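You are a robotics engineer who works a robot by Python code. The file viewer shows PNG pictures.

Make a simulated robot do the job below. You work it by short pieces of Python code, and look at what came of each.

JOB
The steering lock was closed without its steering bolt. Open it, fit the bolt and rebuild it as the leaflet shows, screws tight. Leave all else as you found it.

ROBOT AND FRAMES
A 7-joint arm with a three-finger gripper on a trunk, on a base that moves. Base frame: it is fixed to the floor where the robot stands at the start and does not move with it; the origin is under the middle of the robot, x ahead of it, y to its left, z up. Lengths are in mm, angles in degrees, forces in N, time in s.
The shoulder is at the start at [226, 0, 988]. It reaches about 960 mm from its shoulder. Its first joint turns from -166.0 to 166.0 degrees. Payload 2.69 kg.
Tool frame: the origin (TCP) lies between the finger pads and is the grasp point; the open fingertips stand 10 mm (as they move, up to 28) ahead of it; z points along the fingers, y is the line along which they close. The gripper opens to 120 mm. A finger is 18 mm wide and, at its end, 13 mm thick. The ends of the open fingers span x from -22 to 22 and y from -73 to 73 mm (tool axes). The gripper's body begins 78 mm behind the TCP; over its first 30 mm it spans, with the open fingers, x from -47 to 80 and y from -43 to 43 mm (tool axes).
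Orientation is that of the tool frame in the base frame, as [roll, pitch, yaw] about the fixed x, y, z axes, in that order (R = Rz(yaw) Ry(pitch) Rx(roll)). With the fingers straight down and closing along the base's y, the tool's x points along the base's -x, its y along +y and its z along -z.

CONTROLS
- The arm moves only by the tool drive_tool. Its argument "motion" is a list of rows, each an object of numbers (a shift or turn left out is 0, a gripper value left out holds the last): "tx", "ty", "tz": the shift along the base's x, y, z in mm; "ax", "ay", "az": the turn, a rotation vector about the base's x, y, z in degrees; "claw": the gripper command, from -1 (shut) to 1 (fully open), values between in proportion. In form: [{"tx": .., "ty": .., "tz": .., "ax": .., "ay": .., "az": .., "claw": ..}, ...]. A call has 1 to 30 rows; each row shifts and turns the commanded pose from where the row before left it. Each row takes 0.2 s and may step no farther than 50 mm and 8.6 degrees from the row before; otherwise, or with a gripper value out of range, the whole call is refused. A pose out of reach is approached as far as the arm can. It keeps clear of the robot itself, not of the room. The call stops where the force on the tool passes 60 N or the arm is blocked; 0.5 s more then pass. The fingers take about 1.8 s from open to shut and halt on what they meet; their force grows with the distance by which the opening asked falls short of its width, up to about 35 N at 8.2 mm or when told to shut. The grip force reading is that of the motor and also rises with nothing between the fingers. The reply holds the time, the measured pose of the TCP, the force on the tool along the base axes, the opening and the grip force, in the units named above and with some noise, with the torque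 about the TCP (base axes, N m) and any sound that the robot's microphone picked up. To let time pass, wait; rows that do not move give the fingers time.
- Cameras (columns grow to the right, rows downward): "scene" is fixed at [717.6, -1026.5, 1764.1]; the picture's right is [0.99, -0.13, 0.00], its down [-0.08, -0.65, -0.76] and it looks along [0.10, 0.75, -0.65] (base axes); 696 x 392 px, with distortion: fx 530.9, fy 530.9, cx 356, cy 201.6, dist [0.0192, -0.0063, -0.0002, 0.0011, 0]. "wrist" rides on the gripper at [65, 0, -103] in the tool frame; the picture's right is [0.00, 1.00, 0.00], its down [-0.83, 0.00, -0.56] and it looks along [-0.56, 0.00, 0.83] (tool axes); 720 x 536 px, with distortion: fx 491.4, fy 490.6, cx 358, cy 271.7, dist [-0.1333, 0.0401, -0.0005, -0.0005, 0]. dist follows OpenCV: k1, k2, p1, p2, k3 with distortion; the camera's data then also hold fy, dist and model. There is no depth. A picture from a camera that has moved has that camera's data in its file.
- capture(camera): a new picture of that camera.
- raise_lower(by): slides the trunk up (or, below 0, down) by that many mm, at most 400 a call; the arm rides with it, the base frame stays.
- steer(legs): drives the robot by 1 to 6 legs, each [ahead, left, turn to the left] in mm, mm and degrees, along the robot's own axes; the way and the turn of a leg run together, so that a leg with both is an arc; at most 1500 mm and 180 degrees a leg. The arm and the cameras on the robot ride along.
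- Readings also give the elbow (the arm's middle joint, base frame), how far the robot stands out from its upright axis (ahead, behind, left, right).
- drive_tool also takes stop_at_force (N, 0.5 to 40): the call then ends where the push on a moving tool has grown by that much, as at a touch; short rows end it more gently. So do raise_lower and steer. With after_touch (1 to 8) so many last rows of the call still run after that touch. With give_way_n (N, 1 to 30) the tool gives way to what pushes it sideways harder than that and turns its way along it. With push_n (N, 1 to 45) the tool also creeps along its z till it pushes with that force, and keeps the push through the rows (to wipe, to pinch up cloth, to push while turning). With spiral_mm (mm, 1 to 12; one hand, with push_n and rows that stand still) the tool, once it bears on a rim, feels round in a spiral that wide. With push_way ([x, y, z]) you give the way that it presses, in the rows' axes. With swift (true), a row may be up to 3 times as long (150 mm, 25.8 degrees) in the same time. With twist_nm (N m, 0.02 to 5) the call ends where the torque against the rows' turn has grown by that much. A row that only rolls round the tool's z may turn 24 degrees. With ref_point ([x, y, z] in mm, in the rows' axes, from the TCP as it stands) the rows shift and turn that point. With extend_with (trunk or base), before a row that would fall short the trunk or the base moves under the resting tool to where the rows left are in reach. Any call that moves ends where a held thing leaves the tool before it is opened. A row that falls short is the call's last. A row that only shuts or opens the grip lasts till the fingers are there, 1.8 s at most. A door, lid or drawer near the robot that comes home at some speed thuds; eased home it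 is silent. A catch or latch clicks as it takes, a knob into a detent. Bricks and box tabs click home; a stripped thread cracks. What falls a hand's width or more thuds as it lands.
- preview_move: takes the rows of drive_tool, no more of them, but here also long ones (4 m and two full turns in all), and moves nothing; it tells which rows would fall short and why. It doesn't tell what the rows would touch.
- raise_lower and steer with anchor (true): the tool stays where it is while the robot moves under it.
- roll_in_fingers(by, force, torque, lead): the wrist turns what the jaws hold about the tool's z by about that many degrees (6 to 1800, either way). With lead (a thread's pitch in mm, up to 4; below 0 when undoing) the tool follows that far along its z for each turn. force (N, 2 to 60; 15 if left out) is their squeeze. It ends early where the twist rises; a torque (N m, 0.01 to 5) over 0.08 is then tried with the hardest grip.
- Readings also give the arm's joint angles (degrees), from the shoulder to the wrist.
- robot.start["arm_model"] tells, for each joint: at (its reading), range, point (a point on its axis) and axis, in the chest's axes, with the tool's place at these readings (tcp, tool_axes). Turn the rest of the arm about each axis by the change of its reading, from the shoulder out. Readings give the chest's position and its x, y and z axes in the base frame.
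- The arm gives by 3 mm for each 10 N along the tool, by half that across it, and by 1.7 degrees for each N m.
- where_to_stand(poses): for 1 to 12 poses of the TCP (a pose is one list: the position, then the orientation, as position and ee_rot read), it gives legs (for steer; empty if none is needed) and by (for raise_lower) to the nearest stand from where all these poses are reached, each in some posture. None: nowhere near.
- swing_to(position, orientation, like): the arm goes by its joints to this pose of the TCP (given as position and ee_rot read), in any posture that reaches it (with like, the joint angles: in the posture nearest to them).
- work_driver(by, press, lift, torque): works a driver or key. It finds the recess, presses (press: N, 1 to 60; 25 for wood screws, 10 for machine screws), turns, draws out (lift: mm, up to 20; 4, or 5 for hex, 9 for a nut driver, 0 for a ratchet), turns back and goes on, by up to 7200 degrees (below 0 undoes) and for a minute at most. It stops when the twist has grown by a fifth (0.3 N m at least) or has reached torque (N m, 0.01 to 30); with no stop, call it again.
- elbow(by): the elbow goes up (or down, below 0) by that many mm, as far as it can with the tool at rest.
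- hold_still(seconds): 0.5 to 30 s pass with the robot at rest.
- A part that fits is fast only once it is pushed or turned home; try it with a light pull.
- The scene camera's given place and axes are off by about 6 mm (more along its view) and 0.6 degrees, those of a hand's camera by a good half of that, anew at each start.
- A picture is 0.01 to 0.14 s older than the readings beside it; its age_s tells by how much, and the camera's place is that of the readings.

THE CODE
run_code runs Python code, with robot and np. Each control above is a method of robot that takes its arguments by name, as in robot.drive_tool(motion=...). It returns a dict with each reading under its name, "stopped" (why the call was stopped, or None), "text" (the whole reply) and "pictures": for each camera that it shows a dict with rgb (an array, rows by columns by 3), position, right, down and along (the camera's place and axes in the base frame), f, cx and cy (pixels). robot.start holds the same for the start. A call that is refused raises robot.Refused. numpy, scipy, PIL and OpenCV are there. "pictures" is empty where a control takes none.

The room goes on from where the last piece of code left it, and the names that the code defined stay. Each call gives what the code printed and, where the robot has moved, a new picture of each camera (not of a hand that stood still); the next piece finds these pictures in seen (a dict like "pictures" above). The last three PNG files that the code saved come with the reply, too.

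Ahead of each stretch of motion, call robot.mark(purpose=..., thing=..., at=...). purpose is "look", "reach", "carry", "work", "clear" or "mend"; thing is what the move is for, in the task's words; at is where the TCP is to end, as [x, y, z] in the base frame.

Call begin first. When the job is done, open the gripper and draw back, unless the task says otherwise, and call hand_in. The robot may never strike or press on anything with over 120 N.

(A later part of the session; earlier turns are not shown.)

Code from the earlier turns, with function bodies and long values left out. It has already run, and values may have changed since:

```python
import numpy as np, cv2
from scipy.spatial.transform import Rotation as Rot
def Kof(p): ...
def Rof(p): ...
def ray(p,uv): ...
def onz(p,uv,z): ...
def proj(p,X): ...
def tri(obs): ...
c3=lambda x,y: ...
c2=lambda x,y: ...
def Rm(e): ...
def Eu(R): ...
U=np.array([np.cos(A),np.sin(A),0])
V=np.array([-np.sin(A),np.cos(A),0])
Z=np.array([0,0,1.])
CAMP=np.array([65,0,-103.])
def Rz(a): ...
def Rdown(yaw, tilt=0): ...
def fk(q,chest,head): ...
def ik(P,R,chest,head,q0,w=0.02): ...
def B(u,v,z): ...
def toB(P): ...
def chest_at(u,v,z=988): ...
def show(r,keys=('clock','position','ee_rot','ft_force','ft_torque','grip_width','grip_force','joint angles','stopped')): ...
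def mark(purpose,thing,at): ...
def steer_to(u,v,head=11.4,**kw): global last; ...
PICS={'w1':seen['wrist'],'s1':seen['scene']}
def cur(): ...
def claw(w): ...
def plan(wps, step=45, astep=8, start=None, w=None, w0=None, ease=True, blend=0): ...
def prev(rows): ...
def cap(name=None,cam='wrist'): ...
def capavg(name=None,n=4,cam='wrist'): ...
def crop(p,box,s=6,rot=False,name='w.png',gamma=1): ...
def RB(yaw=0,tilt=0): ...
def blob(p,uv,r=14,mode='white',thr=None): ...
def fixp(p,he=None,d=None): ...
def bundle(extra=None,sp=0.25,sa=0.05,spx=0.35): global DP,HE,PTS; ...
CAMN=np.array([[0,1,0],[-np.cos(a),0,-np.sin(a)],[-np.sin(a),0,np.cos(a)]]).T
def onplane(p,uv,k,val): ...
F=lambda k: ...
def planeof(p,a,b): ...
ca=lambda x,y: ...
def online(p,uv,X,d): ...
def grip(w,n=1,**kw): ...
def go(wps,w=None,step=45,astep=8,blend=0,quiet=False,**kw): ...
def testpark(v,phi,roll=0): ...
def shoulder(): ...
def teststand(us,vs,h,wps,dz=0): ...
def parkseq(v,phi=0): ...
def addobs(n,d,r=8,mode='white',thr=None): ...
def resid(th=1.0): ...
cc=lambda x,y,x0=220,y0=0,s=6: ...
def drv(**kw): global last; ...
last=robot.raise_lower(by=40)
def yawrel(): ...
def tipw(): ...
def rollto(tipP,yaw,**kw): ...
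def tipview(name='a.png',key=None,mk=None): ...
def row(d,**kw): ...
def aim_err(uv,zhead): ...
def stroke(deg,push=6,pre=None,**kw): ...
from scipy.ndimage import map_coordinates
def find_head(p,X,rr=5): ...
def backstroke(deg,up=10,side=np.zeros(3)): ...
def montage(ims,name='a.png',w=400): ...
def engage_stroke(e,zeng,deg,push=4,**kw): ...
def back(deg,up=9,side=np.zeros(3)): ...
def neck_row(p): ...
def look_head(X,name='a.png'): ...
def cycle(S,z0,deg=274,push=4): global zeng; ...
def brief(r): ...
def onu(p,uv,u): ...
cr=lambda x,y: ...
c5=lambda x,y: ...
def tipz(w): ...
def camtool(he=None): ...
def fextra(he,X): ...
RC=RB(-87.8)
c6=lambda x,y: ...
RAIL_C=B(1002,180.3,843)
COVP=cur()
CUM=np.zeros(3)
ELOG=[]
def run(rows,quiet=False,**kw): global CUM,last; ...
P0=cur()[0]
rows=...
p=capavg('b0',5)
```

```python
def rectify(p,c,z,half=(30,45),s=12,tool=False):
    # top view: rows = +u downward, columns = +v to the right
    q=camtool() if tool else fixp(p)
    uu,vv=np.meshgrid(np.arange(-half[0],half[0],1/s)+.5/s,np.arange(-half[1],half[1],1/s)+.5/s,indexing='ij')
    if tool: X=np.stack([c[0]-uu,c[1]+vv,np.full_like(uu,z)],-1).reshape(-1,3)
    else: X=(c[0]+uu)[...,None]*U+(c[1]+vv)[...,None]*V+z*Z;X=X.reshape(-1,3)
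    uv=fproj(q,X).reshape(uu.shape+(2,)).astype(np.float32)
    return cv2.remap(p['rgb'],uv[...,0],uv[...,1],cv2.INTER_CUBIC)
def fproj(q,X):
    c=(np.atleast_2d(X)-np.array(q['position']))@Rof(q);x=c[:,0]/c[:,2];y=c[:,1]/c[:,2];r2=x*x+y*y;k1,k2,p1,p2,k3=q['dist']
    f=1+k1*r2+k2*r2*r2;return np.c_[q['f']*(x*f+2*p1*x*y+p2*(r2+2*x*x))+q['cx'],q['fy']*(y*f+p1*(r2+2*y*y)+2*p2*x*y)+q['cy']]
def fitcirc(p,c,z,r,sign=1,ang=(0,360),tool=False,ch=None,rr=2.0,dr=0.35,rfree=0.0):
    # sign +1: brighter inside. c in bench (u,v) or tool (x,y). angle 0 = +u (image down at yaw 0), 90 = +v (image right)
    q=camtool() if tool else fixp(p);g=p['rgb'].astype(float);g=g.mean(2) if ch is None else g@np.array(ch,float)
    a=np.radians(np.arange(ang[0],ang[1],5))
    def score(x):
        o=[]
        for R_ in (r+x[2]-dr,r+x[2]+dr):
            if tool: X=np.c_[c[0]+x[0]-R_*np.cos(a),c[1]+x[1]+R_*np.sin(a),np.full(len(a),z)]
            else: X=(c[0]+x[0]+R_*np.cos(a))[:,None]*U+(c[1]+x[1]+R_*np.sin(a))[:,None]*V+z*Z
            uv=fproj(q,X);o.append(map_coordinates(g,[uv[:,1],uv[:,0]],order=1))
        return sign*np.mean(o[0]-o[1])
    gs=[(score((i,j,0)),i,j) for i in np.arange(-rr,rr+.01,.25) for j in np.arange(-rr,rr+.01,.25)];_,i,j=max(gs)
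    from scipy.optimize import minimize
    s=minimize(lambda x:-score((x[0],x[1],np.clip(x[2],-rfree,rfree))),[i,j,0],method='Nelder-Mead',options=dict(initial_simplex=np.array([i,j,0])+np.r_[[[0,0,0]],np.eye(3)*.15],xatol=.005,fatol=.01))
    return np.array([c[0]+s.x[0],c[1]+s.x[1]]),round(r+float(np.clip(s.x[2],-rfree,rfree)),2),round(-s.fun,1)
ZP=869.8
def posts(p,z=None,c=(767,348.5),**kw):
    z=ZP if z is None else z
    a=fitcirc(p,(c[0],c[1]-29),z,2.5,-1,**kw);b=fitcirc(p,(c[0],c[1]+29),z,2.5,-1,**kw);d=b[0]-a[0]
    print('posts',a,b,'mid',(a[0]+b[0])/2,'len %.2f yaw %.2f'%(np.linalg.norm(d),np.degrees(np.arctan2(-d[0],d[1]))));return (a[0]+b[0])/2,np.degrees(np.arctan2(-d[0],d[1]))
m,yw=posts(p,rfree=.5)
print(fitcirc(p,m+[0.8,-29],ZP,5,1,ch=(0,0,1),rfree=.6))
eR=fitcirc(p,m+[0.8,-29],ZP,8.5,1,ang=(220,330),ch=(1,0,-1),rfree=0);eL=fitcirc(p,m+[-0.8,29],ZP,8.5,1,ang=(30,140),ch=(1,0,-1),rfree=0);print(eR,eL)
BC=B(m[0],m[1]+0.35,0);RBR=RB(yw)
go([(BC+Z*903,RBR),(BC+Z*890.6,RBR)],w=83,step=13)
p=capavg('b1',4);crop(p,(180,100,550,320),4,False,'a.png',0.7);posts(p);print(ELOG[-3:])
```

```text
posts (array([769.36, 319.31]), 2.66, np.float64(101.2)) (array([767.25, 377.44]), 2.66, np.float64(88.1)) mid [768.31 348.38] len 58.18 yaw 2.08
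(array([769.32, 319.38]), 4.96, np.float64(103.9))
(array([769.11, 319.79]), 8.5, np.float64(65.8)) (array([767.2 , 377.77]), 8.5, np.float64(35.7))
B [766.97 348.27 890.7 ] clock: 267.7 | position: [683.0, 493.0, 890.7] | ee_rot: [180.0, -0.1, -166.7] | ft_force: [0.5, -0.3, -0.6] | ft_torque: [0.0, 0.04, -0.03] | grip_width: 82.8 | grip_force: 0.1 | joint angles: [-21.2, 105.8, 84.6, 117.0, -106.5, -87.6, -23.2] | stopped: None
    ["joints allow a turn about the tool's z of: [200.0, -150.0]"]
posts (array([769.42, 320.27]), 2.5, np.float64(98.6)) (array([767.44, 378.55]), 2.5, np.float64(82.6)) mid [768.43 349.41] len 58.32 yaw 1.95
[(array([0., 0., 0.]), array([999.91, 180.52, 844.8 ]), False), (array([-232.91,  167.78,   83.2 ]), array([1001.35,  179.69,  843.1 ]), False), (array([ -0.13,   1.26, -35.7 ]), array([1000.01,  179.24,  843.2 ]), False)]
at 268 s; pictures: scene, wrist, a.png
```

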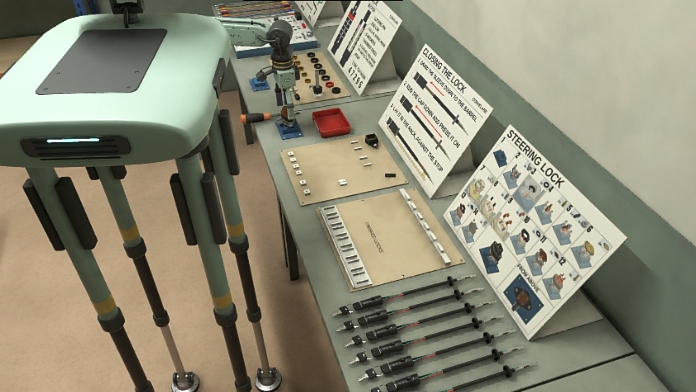

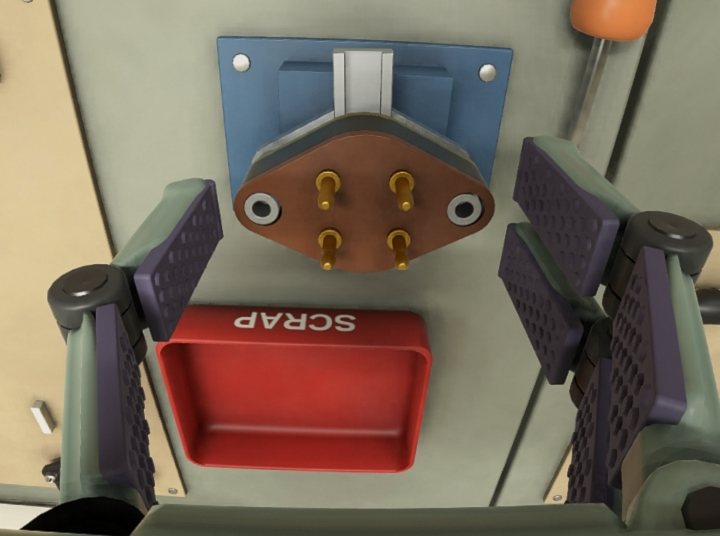

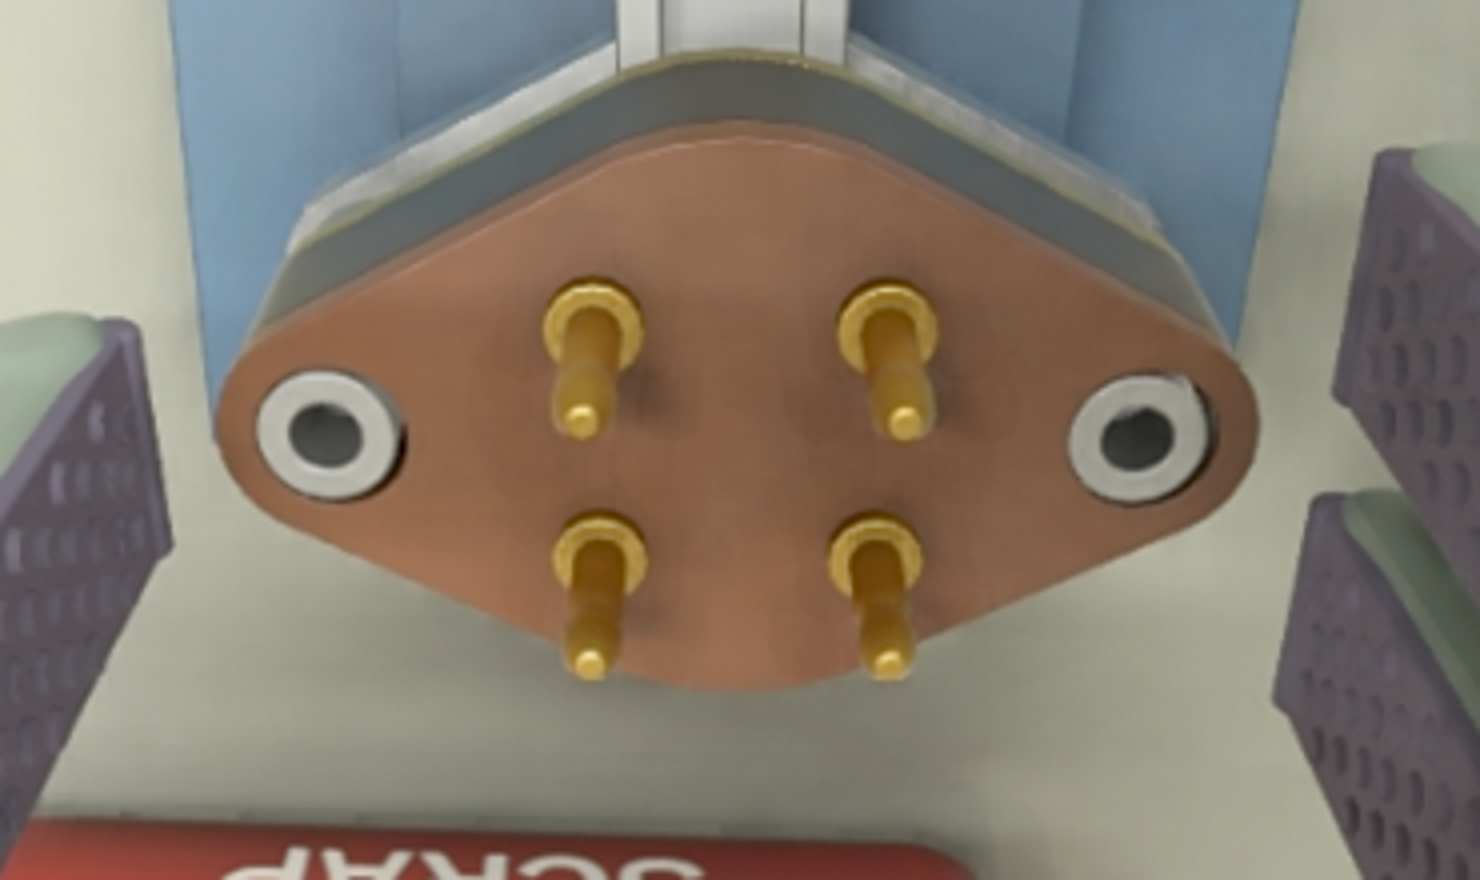

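```python
c=camtool();c4=lambda x,y:cc(x,y,220,40,4)
Cb=np.array([onplane(c,c4(*xy),2,900.6-885.9) for xy in [(340,483),(832,485),(795,918),(360,916)]]);print(Cb,Cb.mean(0))
def posts_t(p,zt,c=(0,0),**kw):
    a=fitcirc(p,(c[0],c[1]-29),zt,2.65,-1,tool=True,**kw);b=fitcirc(p,(c[0],c[1]+29),zt,2.65,-1,tool=True,**kw);d=b[0]-a[0]
    yw=np.degrees(np.arctan2(d[0],d[1]));print('posts(tool)',a,b,'mid',(a[0]+b[0])/2,'len %.2f yaw %.2f'%(np.linalg.norm(d),yw));return (a[0]+b[0])/2,yw,np.linalg.norm(d)
for k in('b0','b1'):
    p=PICS[k];R=Rof(p)@CAMN.T;P=p['position']-R@CAMP;print(toB(P),Eu(R));posts_t(p,P[2]-ZP,rr=3)
zt=cur()[0][2]-ZP
print(fitcirc(p,(-1.4,-28),zt,8.5,1,ang=(220,330),ch=(1,0,-1),tool=True),fitcirc(p,(-1.4,30.4),zt,8.5,1,ang=(30,140),ch=(1,0,-1),tool=True))
c7=lambda x,y:cc(x,y,180,100,4)
print([onplane(c,c7(*xy),2,tipz(82.8)) for xy in [(135,322),(172,548),(1375,152),(1335,398),(1312,498),(1273,700)]])
```

```text
[[ 17.01 -15.68  14.7 ]
 [ 17.04  15.62  14.7 ]
 [-16.17  15.59  14.7 ]
 [-16.1  -16.    14.7 ]] [ 0.45 -0.12 14.7 ]
[767.98 347.73 927.38] [ 179.97   -0.02 -165.92]
posts(tool) (array([ -0.08, -28.49]), 2.65, np.float64(101.1)) (array([-0.69, 29.68]), 2.65, np.float64(88.2)) mid [-0.38  0.6 ] len 58.17 yaw -0.60
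[767.94 350.03 892.06] [ 179.9    -0.04 -166.52]
posts(tool) (array([ -0.41, -29.82]), 2.65, np.float64(107.6)) (array([-0.48, 28.45]), 2.65, np.float64(89.1)) mid [-0.45 -0.68] len 58.27 yaw -0.06
(array([  0.55, -28.78]), 8.5, np.float64(44.1)) (array([ 0.28, 28.2 ]), 8.5, np.float64(11.7))
[array([  8.59, -42.27,  21.98]), array([ -9.57, -42.25,  21.98]), array([21.29, 41.99, 21.98]), array([ 3.11, 42.32, 21.98]), array([-5.01, 42.01, 21.98]), array([-23.03,  42.01,  21.98])]
at 268 s; pictures: none, as the robot has not moved
```

```python
def tcp_of(p):
    R=Rof(p)@CAMN.T;return p['position']-R@CAMP,R
for i in range(3):
    r=robot.capture(camera='wrist');p=r['pictures']['wrist'];P,R=tcp_of(p)
    print(r.get('clock'),r.get('position') and toB(r['position']),r.get('ee_rot'),toB(P),Eu(R),r.get('joint angles'))
print(r['text']);print(last['text'])
p=last['pictures'].get('wrist');print(p and toB(tcp_of(p)[0]))
q=np.array(last['joint angles']);print(toB(fk(q,np.array(last['chest position']),last['robot x, y, heading'][2])[0]))
for k in ['w3','w4','w5','w7','w9','w13','w14','w21','w22','w23','cov0','cov1','cov2','cov3']:
    P,R=tcp_of(PICS[k]);print(k,toB(P),Eu(R))
```

```text
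None None None [767.94 350.03 892.06] [ 179.9    -0.04 -166.52] None
None None None [767.94 350.03 892.06] [ 179.9    -0.04 -166.52] None
None None None [767.94 350.03 892.06] [ 179.9    -0.04 -166.52] None
taken
clock: 267.7
position: [683.0, 493.0, 890.7]
ee_rot: [180.0, -0.1, -166.7]
ft_force: [0.5, -0.3, -0.6]
ft_torque: [0.0, 0.04, -0.03]
grip_width: 82.8
grip_force: 0.1
joint angles: [-21.2, 105.8, 84.6, 117.0, -106.5, -87.6, -23.2]
elbow: [321.2, 522.7, 1131.5]
joints allow a turn about the tool's z of: [200.0, -150.0]
trunk travel left (down, up): [-609.0, 4.0]
robot x, y, heading: [375.5, -42.6, 86.3]
stands out: [637.0, 306.0, 306.0, 319.0]
chest position: [386.6, 83.4, 1030.0]
chest axes: [[0.0663, 0.9978, -0.0001], [-0.9978, 0.0663, 0.0], [0.0, 0.0001, 1.0]]
None
[767.34 350.01 890.44]
w3 [1001.95  395.85  914.11] [-179.97   -0.08  101.74]
w4 [1002.85  403.23  831.81] [-179.95   -0.26  108.01]
w5 [784.42 414.   955.62] [ 179.72    0.28 -168.2 ]
w7 [672.66 430.38 865.04] [-179.97    0.12 -168.5 ]
w9 [664.22 431.29 831.5 ] [-180.     -0.09 -168.19]
w13 [ 765.44  376.96 1101.65] [-179.75    0.05 -168.34]
w14 [ 769.02  380.47 1081.25] [-179.56   -0.05 -168.41]
w21 [767.13 347.79 945.05] [179.95   0.05 101.57]
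w22 [766.72 348.22 903.42] [-179.9    -0.07  103.95]
w23 [766.93 349.4  899.21] [-179.96    0.01  103.98]
cov0 [766.83 349.11 901.66] [-179.93   -0.04  104.1 ]
cov1 [766.73 348.64 910.96] [-179.97   -0.13  103.9 ]
cov2 [1001.54  180.82  864.86] [-179.79   -0.21  101.97]
cov3 [999.36 179.98 844.66] [179.74  -0.04 101.47]
at 268 s; pictures: none, as the robot has not moved
```

```python
CMDP=B(767.4,349.1,891.3);CMDR=RB(2.08)@Rot.from_rotvec(np.radians([0.0,0,0])).as_matrix()
RES=[]
def cur(): return CMDP.copy(),CMDR.copy()
def meas(): return np.array(last['position'],float),Rm(last['ee_rot'])
def run(rows,quiet=False,**kw):
    global last,CMDP,CMDR
    for i in range(0,len(rows),30):
        rs=rows[i:i+30];last=robot.drive_tool(motion=rs,**kw)
        P0=CMDP.copy();path=[(CMDP,CMDR)]
        for r in rs:
            CMDP=CMDP+np.array([r.get('tx',0),r.get('ty',0),r.get('tz',0)]);CMDR=Rot.from_rotvec(np.radians([r.get('ax',0),r.get('ay',0),r.get('az',0)])).as_matrix()@CMDR;path.append((CMDP,CMDR))
        Pm,Rm_=meas();Pp,Rp=tcp_of(robot.capture(camera='wrist')['pictures']['wrist']);Pa=(Pm+Pp)/2
        if last['stopped']:
            import re
            m=re.search(r'row (\d+)',last['stopped']);k=int(m.group(1)) if m else len(rs)
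            CMDP,CMDR=path[k][0].copy(),path[k][1].copy();CMDP[2]=Pa[2]
        elif 'push_n' in kw: CMDP[2]=Pa[2]-0.3*kw['push_n']*0
        RES.append(np.r_[toB(Pa-CMDP),toB(np.degrees(Rot.from_matrix(Rm_@CMDR.T).as_rotvec()))])
        if last['stopped']: break
    if not quiet:
        print('cmd',toB(CMDP),'res',RES[-1],'F',toB(last['ft_force']),'T',last['ft_torque'],'w',last['grip_width'],last['grip_force'],'t',last['clock'],last['stopped'] and last['stopped'][:60])
        ex=[l for l in last['text'].split('\n')[7:] if l.split(':')[0] not in ('joint angles','elbow','trunk travel left (down, up)','robot x, y, heading','stands out','chest position','chest axes',"joints allow a turn about the tool's z of") and not l.startswith('stopped in row')]
        if ex: print('   ',ex)
    return last
run([row(B(-0.4,-0.7,-1.1)),dict(claw=claw(69)),dict(),dict(),dict()])
BR0=cur();p=capavg('b2',4);posts_t(p,20.4)
mark('carry','contact plate',B(945.3,185,838))
run([dict(tz=1.5)]*4+[dict(tz=2)]*2+[dict()]*2)
p=capavg('b3',4);crop(p,(180,80,550,320),4,False,'a.png',0.7)
```

```text
cmd [767.  348.4 890.2] res [ 0.66 -0.73  0.41 -0.4   0.09 -0.28] F [ 0.51 -0.51  0.1 ] T [-0.02, 0.0, 0.01] w 73.9 15.7 t 269.1 None
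    ['grip_force: 15.7']
posts(tool) (array([ -0.14, -28.38]), 2.65, np.float64(99.8)) (array([-0.42, 29.44]), 2.65, np.float64(90.4)) mid [-0.28  0.53] len 57.83 yaw -0.28
cmd [767.  348.4 900.2] res [-0.17 -0.11 -0.23 -0.4   0.09 -0.28] F [ 0.39  0.43 -0.8 ] T [-0.01, 0.01, -0.01] w 73.9 16.1 t 270.8 None
    ['grip_force: 16.1']
at 271 s; pictures: scene, wrist, a.png
```

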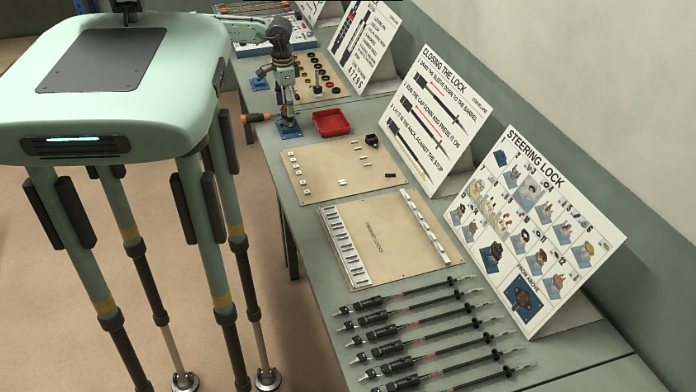

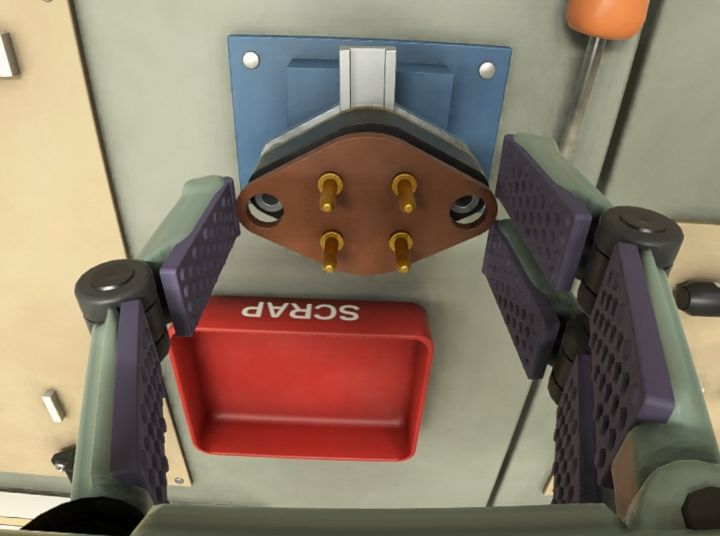

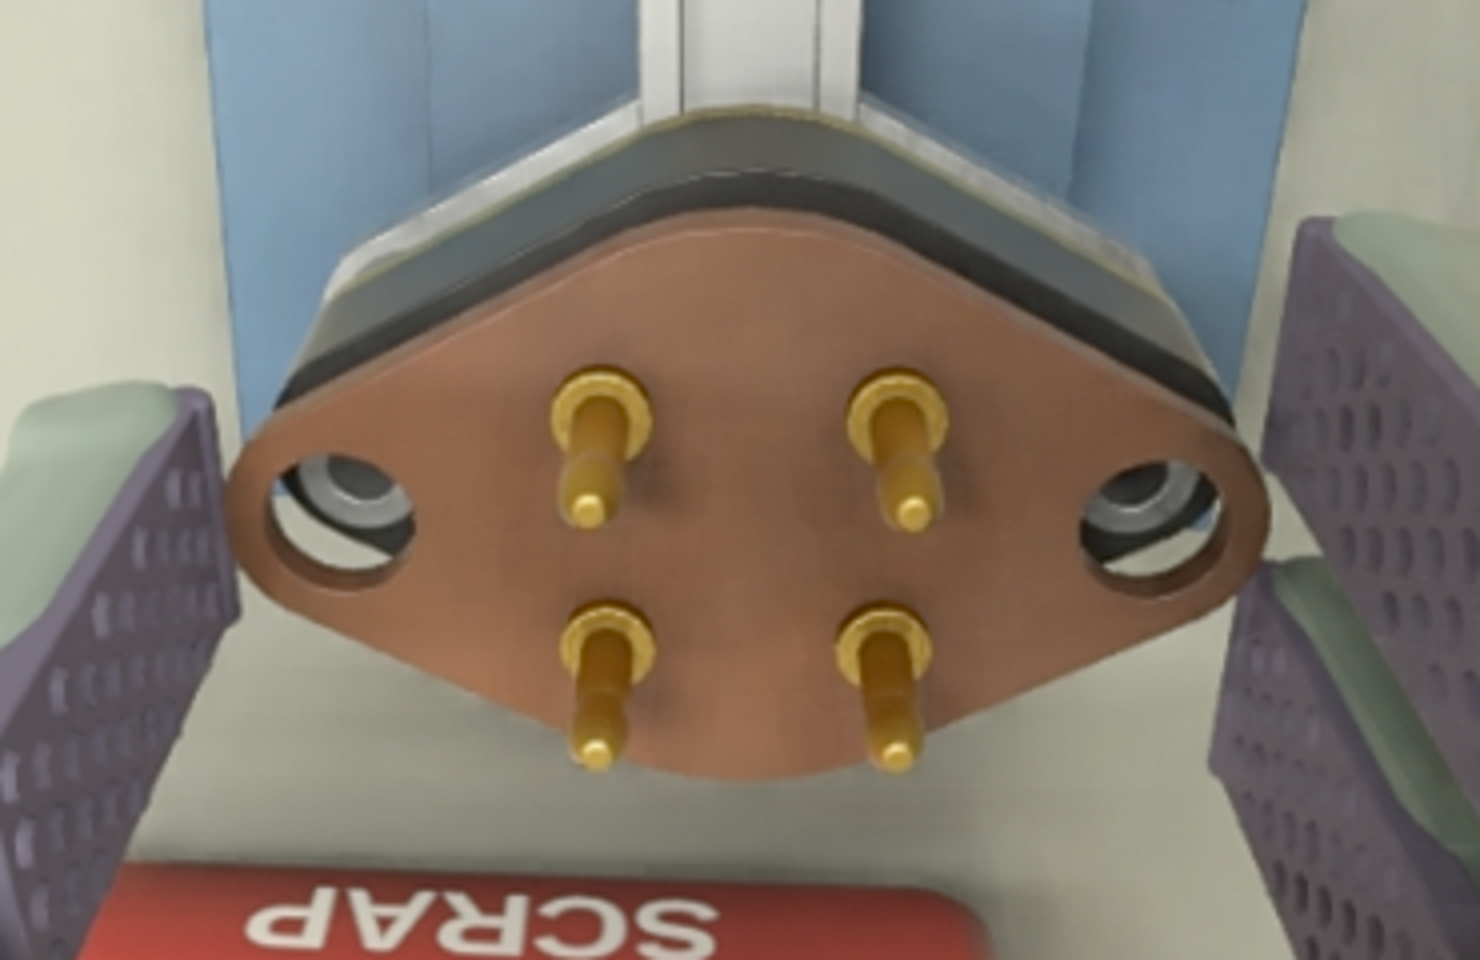

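```python
def place_down(n=8,step=1.5,f=2): return run([dict(tz=-step)]*n,stop_at_force=f)
RAIL_B=B(945.2,183.5,837.8);P0=cur()[0]
go([(P0+Z*20,RB(2.08)),(B(800,315,925),RB(2)),(B(920,205,885),RB(2)),(RAIL_B+Z*18,RB(2.08)),(RAIL_B+Z*4,RB(2.08))],step=24,blend=0.7)
capavg('b4',3)
place_down()
p=capavg('b5',4);crop(p,(180,80,550,320),4,False,'a.png',0.7)
```

```text
cmd [945.2 183.5 841.8] res [-0.21  0.71 -0.16 -0.09 -0.2  -0.28] F [-0.96  0.3  -0.5 ] T [0.04, -0.03, 0.01] w 73.9 15.8 t 274.0 None
cmd [945.2  183.5  837.61] res [-0.44 -0.19  0.   -0.09 -0.2  -0.28] F [0.79 0.35 0.6 ] T [0.0, -0.05, 0.02] w 73.9 15.4 t 275.4 stopped in row 5: the force on the tool changed by as much a
at 275 s; pictures: scene, wrist, a.png
```

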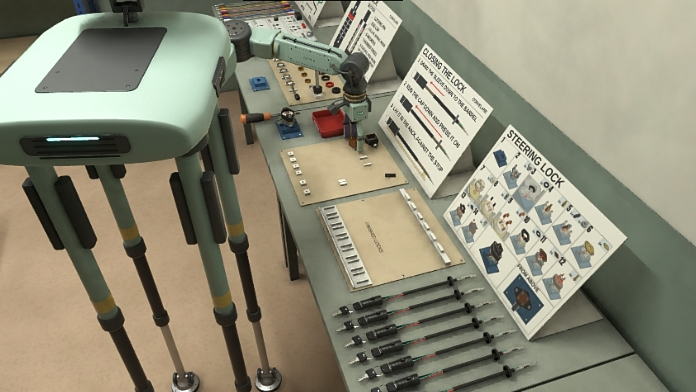

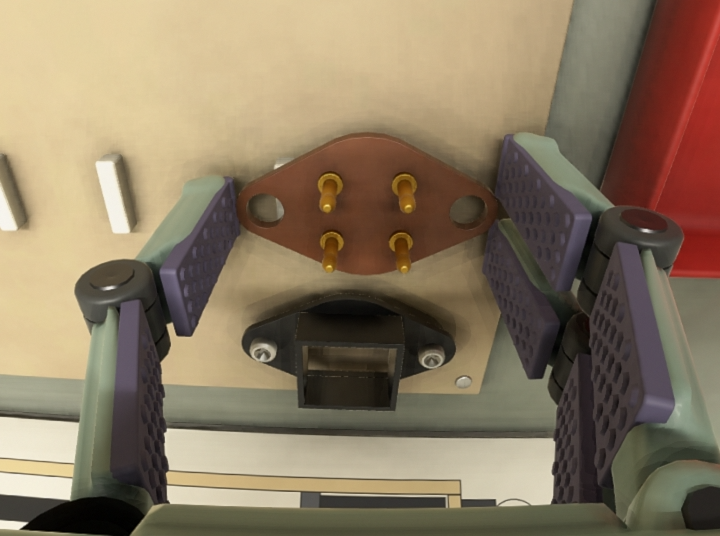

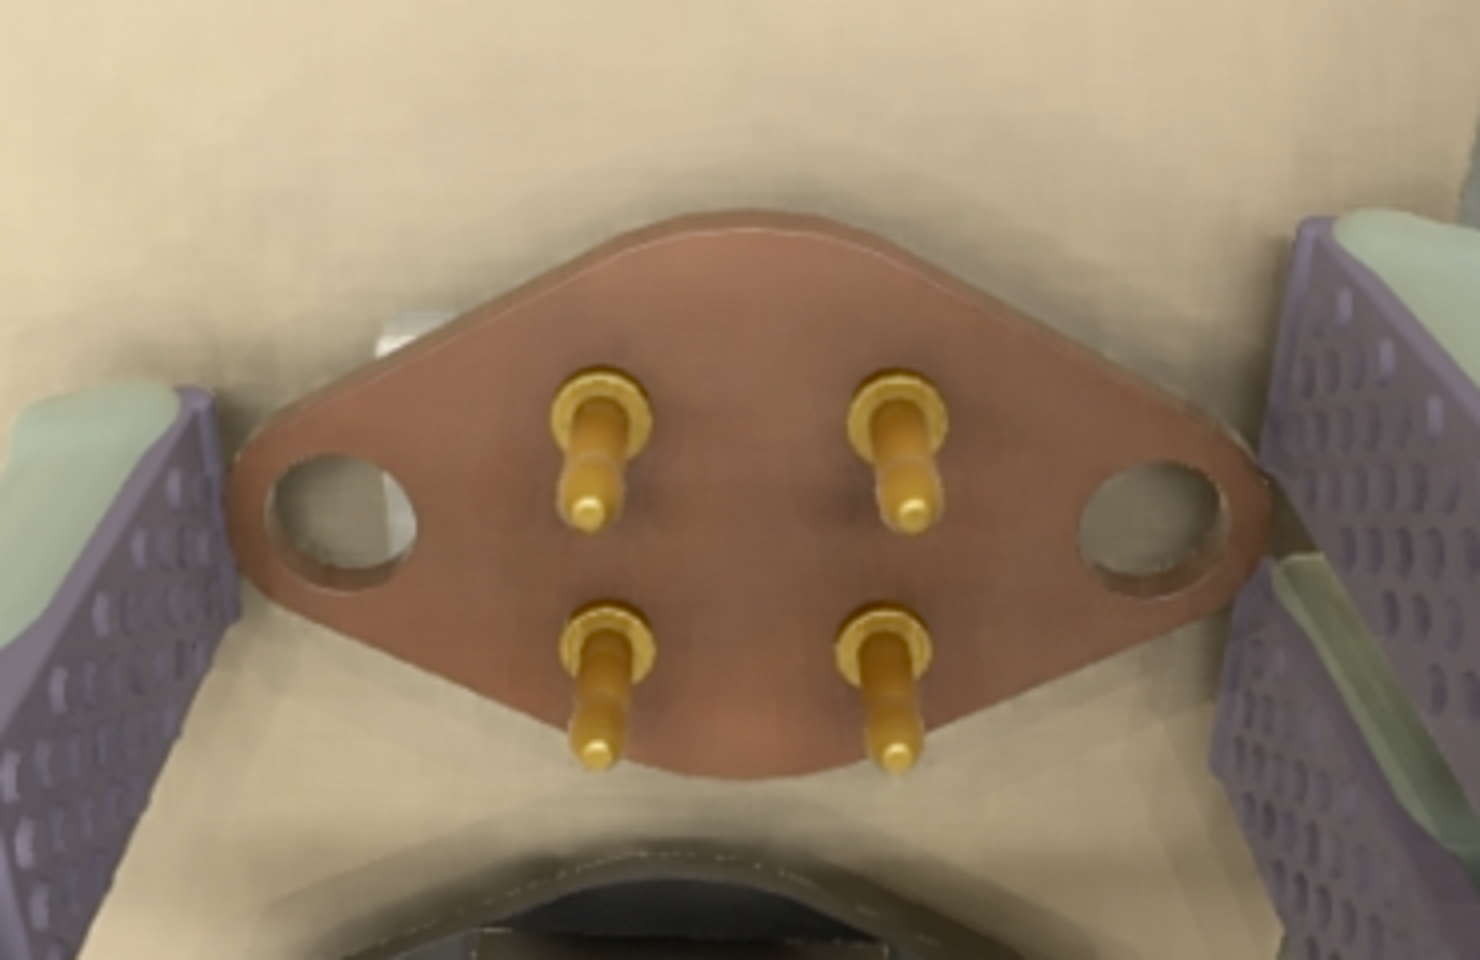

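```python
BRP=cur()
mark('clear','contact plate',BRP[0]+Z*30)
grip(83,quiet=True);capavg('b6',3)
mark('reach','spacer',B(767,348.4,880))
P0=cur()[0]
go([(P0+Z*32,RB(2.08)),(B(900,225,900),RB(2.08)),(B(790,328,922),RB(2.08)),(B(767,348.4,905),RB(2.08))],blend=0.6,step=40)
p=capavg('sp0',6);crop(p,(220,80,520,270),6,False,'a.png',0.7);posts_t(p,905-869.2)
```

```text
cmd [767.  348.4 905. ] res [ 0.14 -0.12 -0.13 -0.09 -0.3  -0.38] F [ 0.78 -0.16  0.1 ] T [-0.01, 0.0, 0.01] w 83.3 0.0 t 278.5 None
posts(tool) (array([ -0.29, -29.02]), 2.65, np.float64(104.3)) (array([-0.37, 29.29]), 2.65, np.float64(94.4)) mid [-0.33  0.14] len 58.31 yaw -0.08
at 278 s; pictures: scene, wrist, a.png
```

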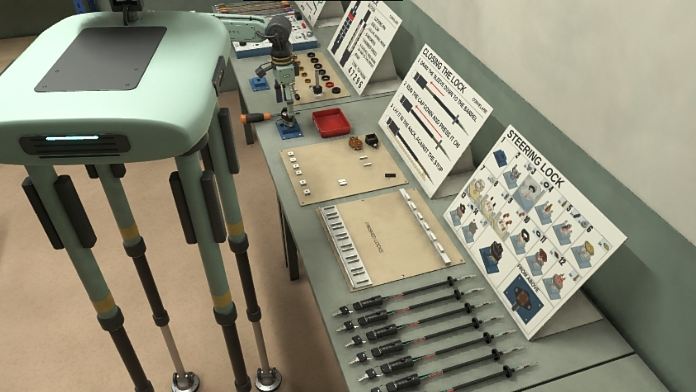

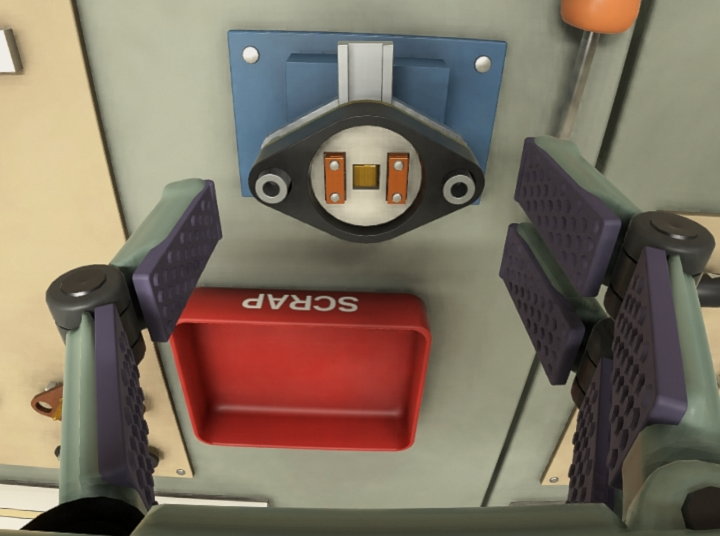

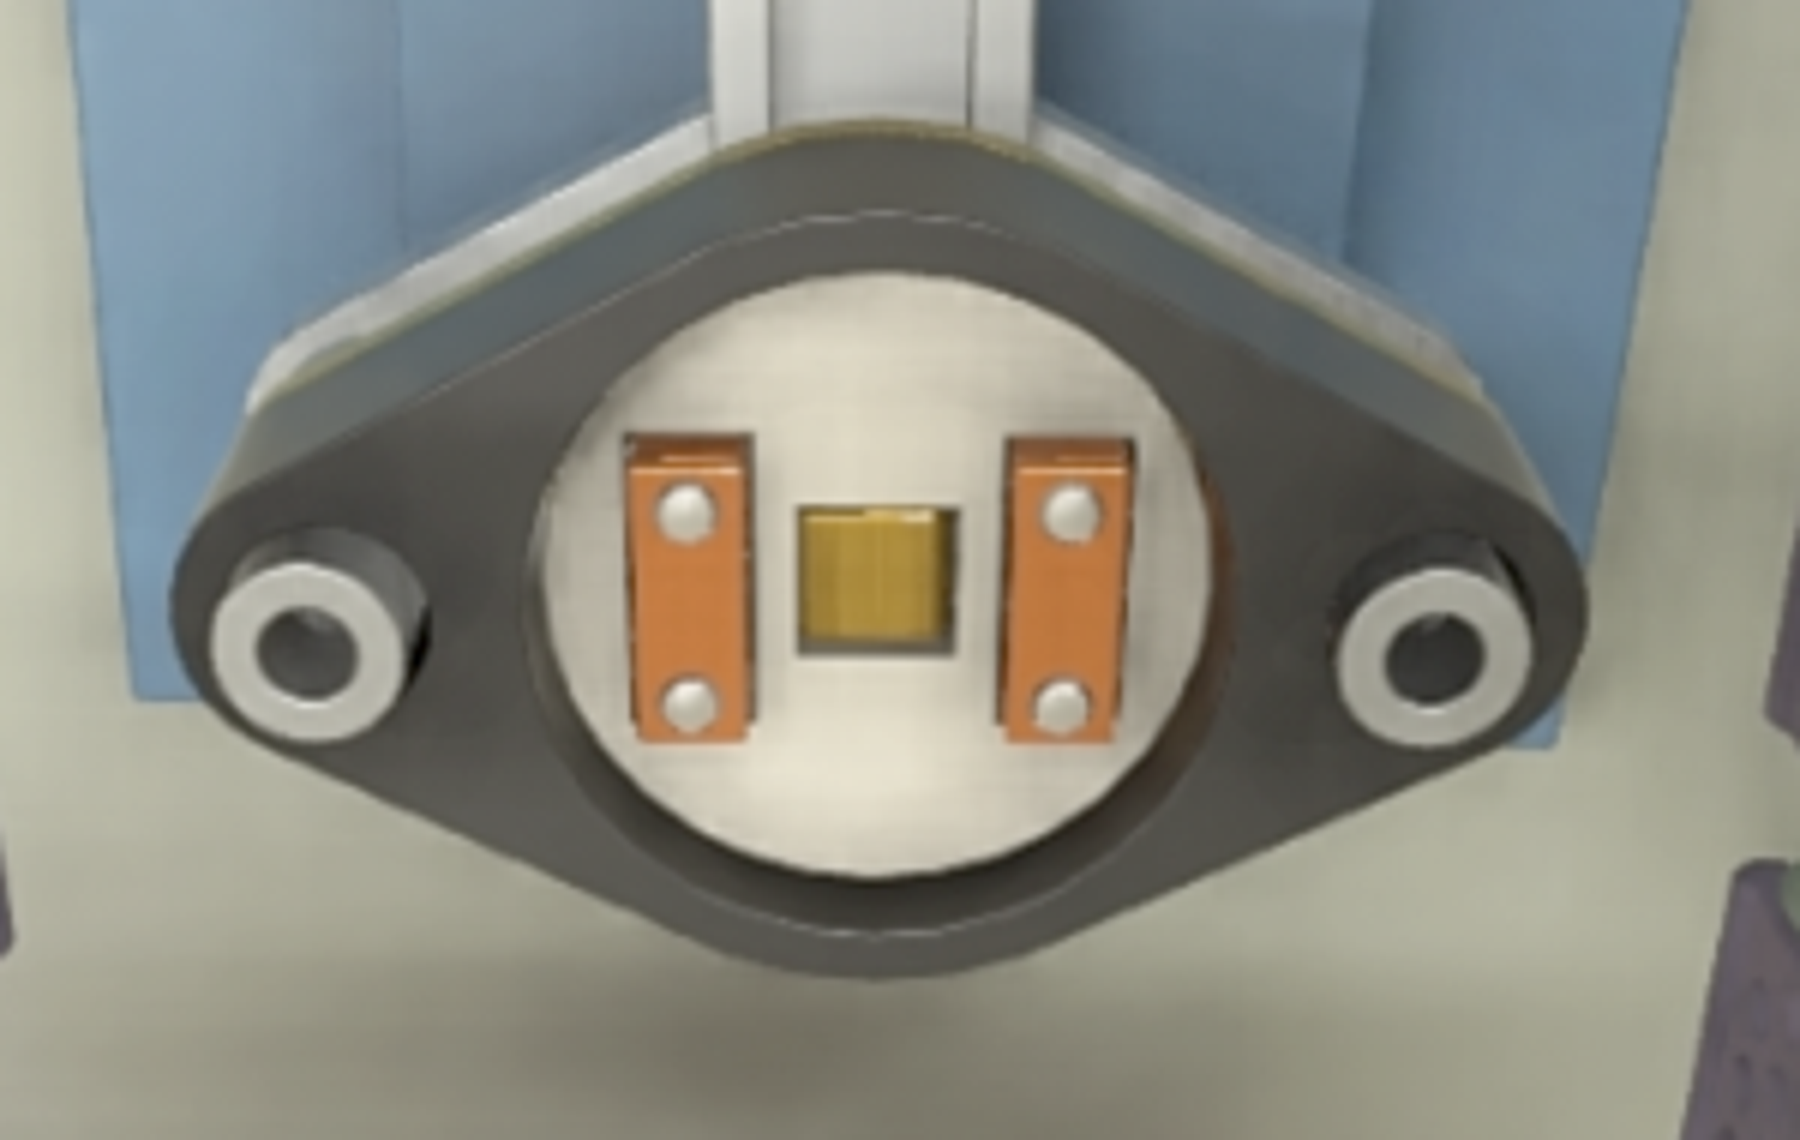

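```python
go([(B(767.1,348.15,879),None)],step=14,quiet=True)
run([dict(claw=claw(69)),dict(),dict(),dict()])
SP0=cur();p=capavg('sp1',4);posts_t(p,879-869.2)
mark('carry','spacer',B(868,175,834))
run([dict(tz=2)]+[dict(tz=3)]*8,stop_at_force=4)
p=capavg('sp2',4);crop(p,(180,60,550,330),4,False,'a.png',0.7)
```

```text
cmd [767.1  348.15 879.  ] res [-0.1   0.56  0.56  0.01 -0.2  -0.28] F [ 0.23 -0.35  0.  ] T [-0.01, -0.02, 0.01] w 73.8 18.0 t 280.9 None
    ['grip_force: 18.0']
posts(tool) (array([ -1.16, -28.68]), 2.65, np.float64(103.3)) (array([-1.3 , 29.59]), 2.65, np.float64(84.2)) mid [-1.23  0.45] len 58.27 yaw -0.14
cmd [767.1  348.15 905.  ] res [-0.94 -0.5  -0.28  0.01 -0.2  -0.28] F [0.8  0.45 0.7 ] T [0.0, -0.02, 0.01] w 73.8 16.9 t 283.1 None
at 283 s; pictures: scene, wrist, a.png
```

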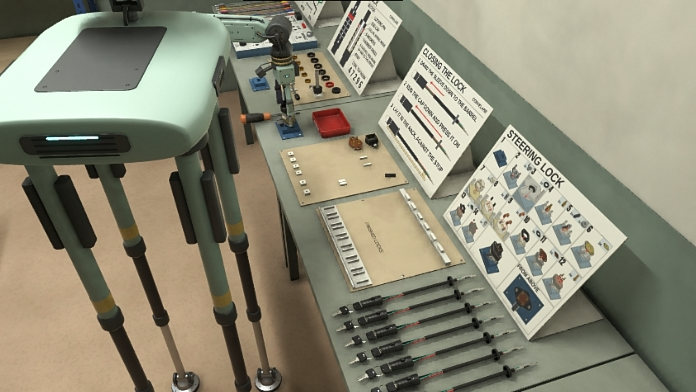

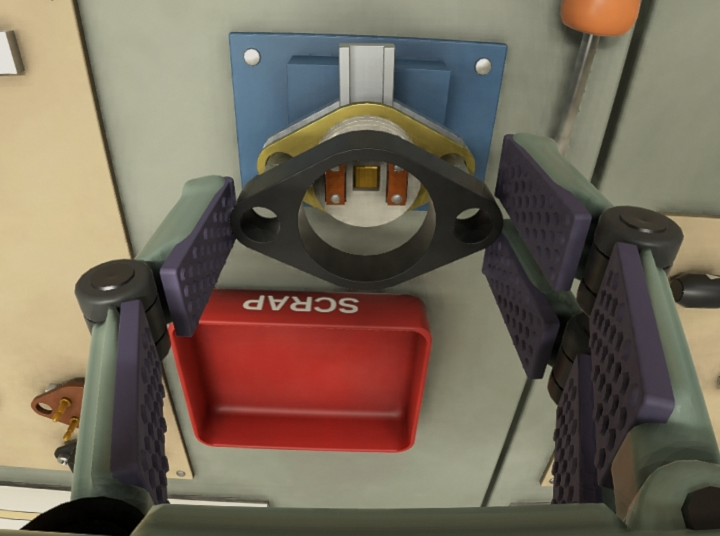

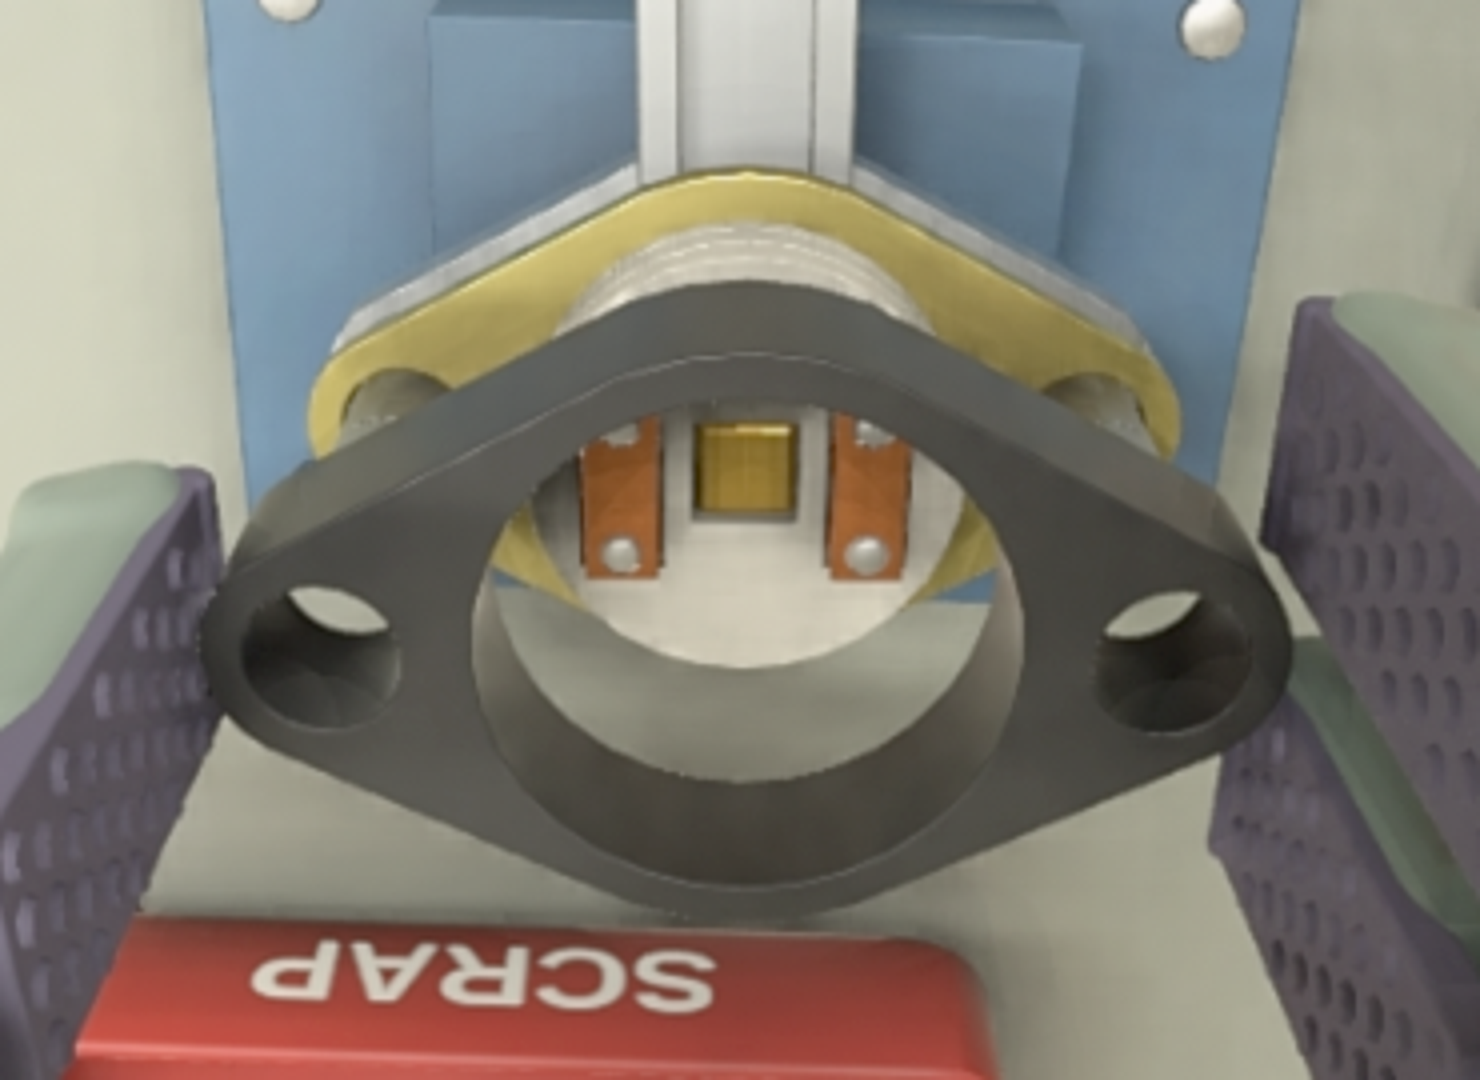

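```python
SPK=B(868,175,833.6);P0=cur()[0]
go([(P0+Z*10,None),(B(790,310,918),None),(B(855,198,875),None),(SPK+Z*16,None),(SPK+Z*4,None)],step=32,blend=0.7)
place_down();SPP=cur();capavg('sp3',3)
mark('clear','spacer',SPP[0]+Z*25)
grip(83,quiet=True);capavg('sp4',3)
mark('reach','rotor',B(767.3,348.6,881))
P0=cur()[0]
rows=plan([(P0+Z*24,RB(2.08)),(B(835,235,900),RB(-25)),(B(785,320,928),RB(-70)),(B(767.3,348.6,912),RB(-87.9))],blend=0.6,step=40,w=43)
rows[0]['claw']=rows[1]['claw']=claw(83)
run(rows)
p=capavg('ro0',6);crop(p,(240,50,500,290),6,False,'a.png',0.8)
```

```text
cmd [868.  175.  837.6] res [ 0.38  1.31 -0.66 -0.2  -0.01 -0.18] F [-0.35  0.28 -0.4 ] T [0.01, -0.02, 0.05] w 73.8 16.5 t 285.2 None
cmd [868.   175.   834.01] res [-0.49  0.29  0.    0.01 -0.2  -0.28] F [-0.35 -0.23  0.5 ] T [-0.01, 0.02, -0.02] w 73.8 16.7 t 286.5 stopped in row 4: the force on the tool changed by as much a
cmd [767.3 348.6 912. ] res [-0.89 -1.27  1.23 -0.5   0.08 -0.7 ] F [ 0.63  0.08 -0.8 ] T [0.03, -0.02, 0.0] w 43.3 0.0 t 290.1 None
at 290 s; pictures: scene, wrist, a.png
```

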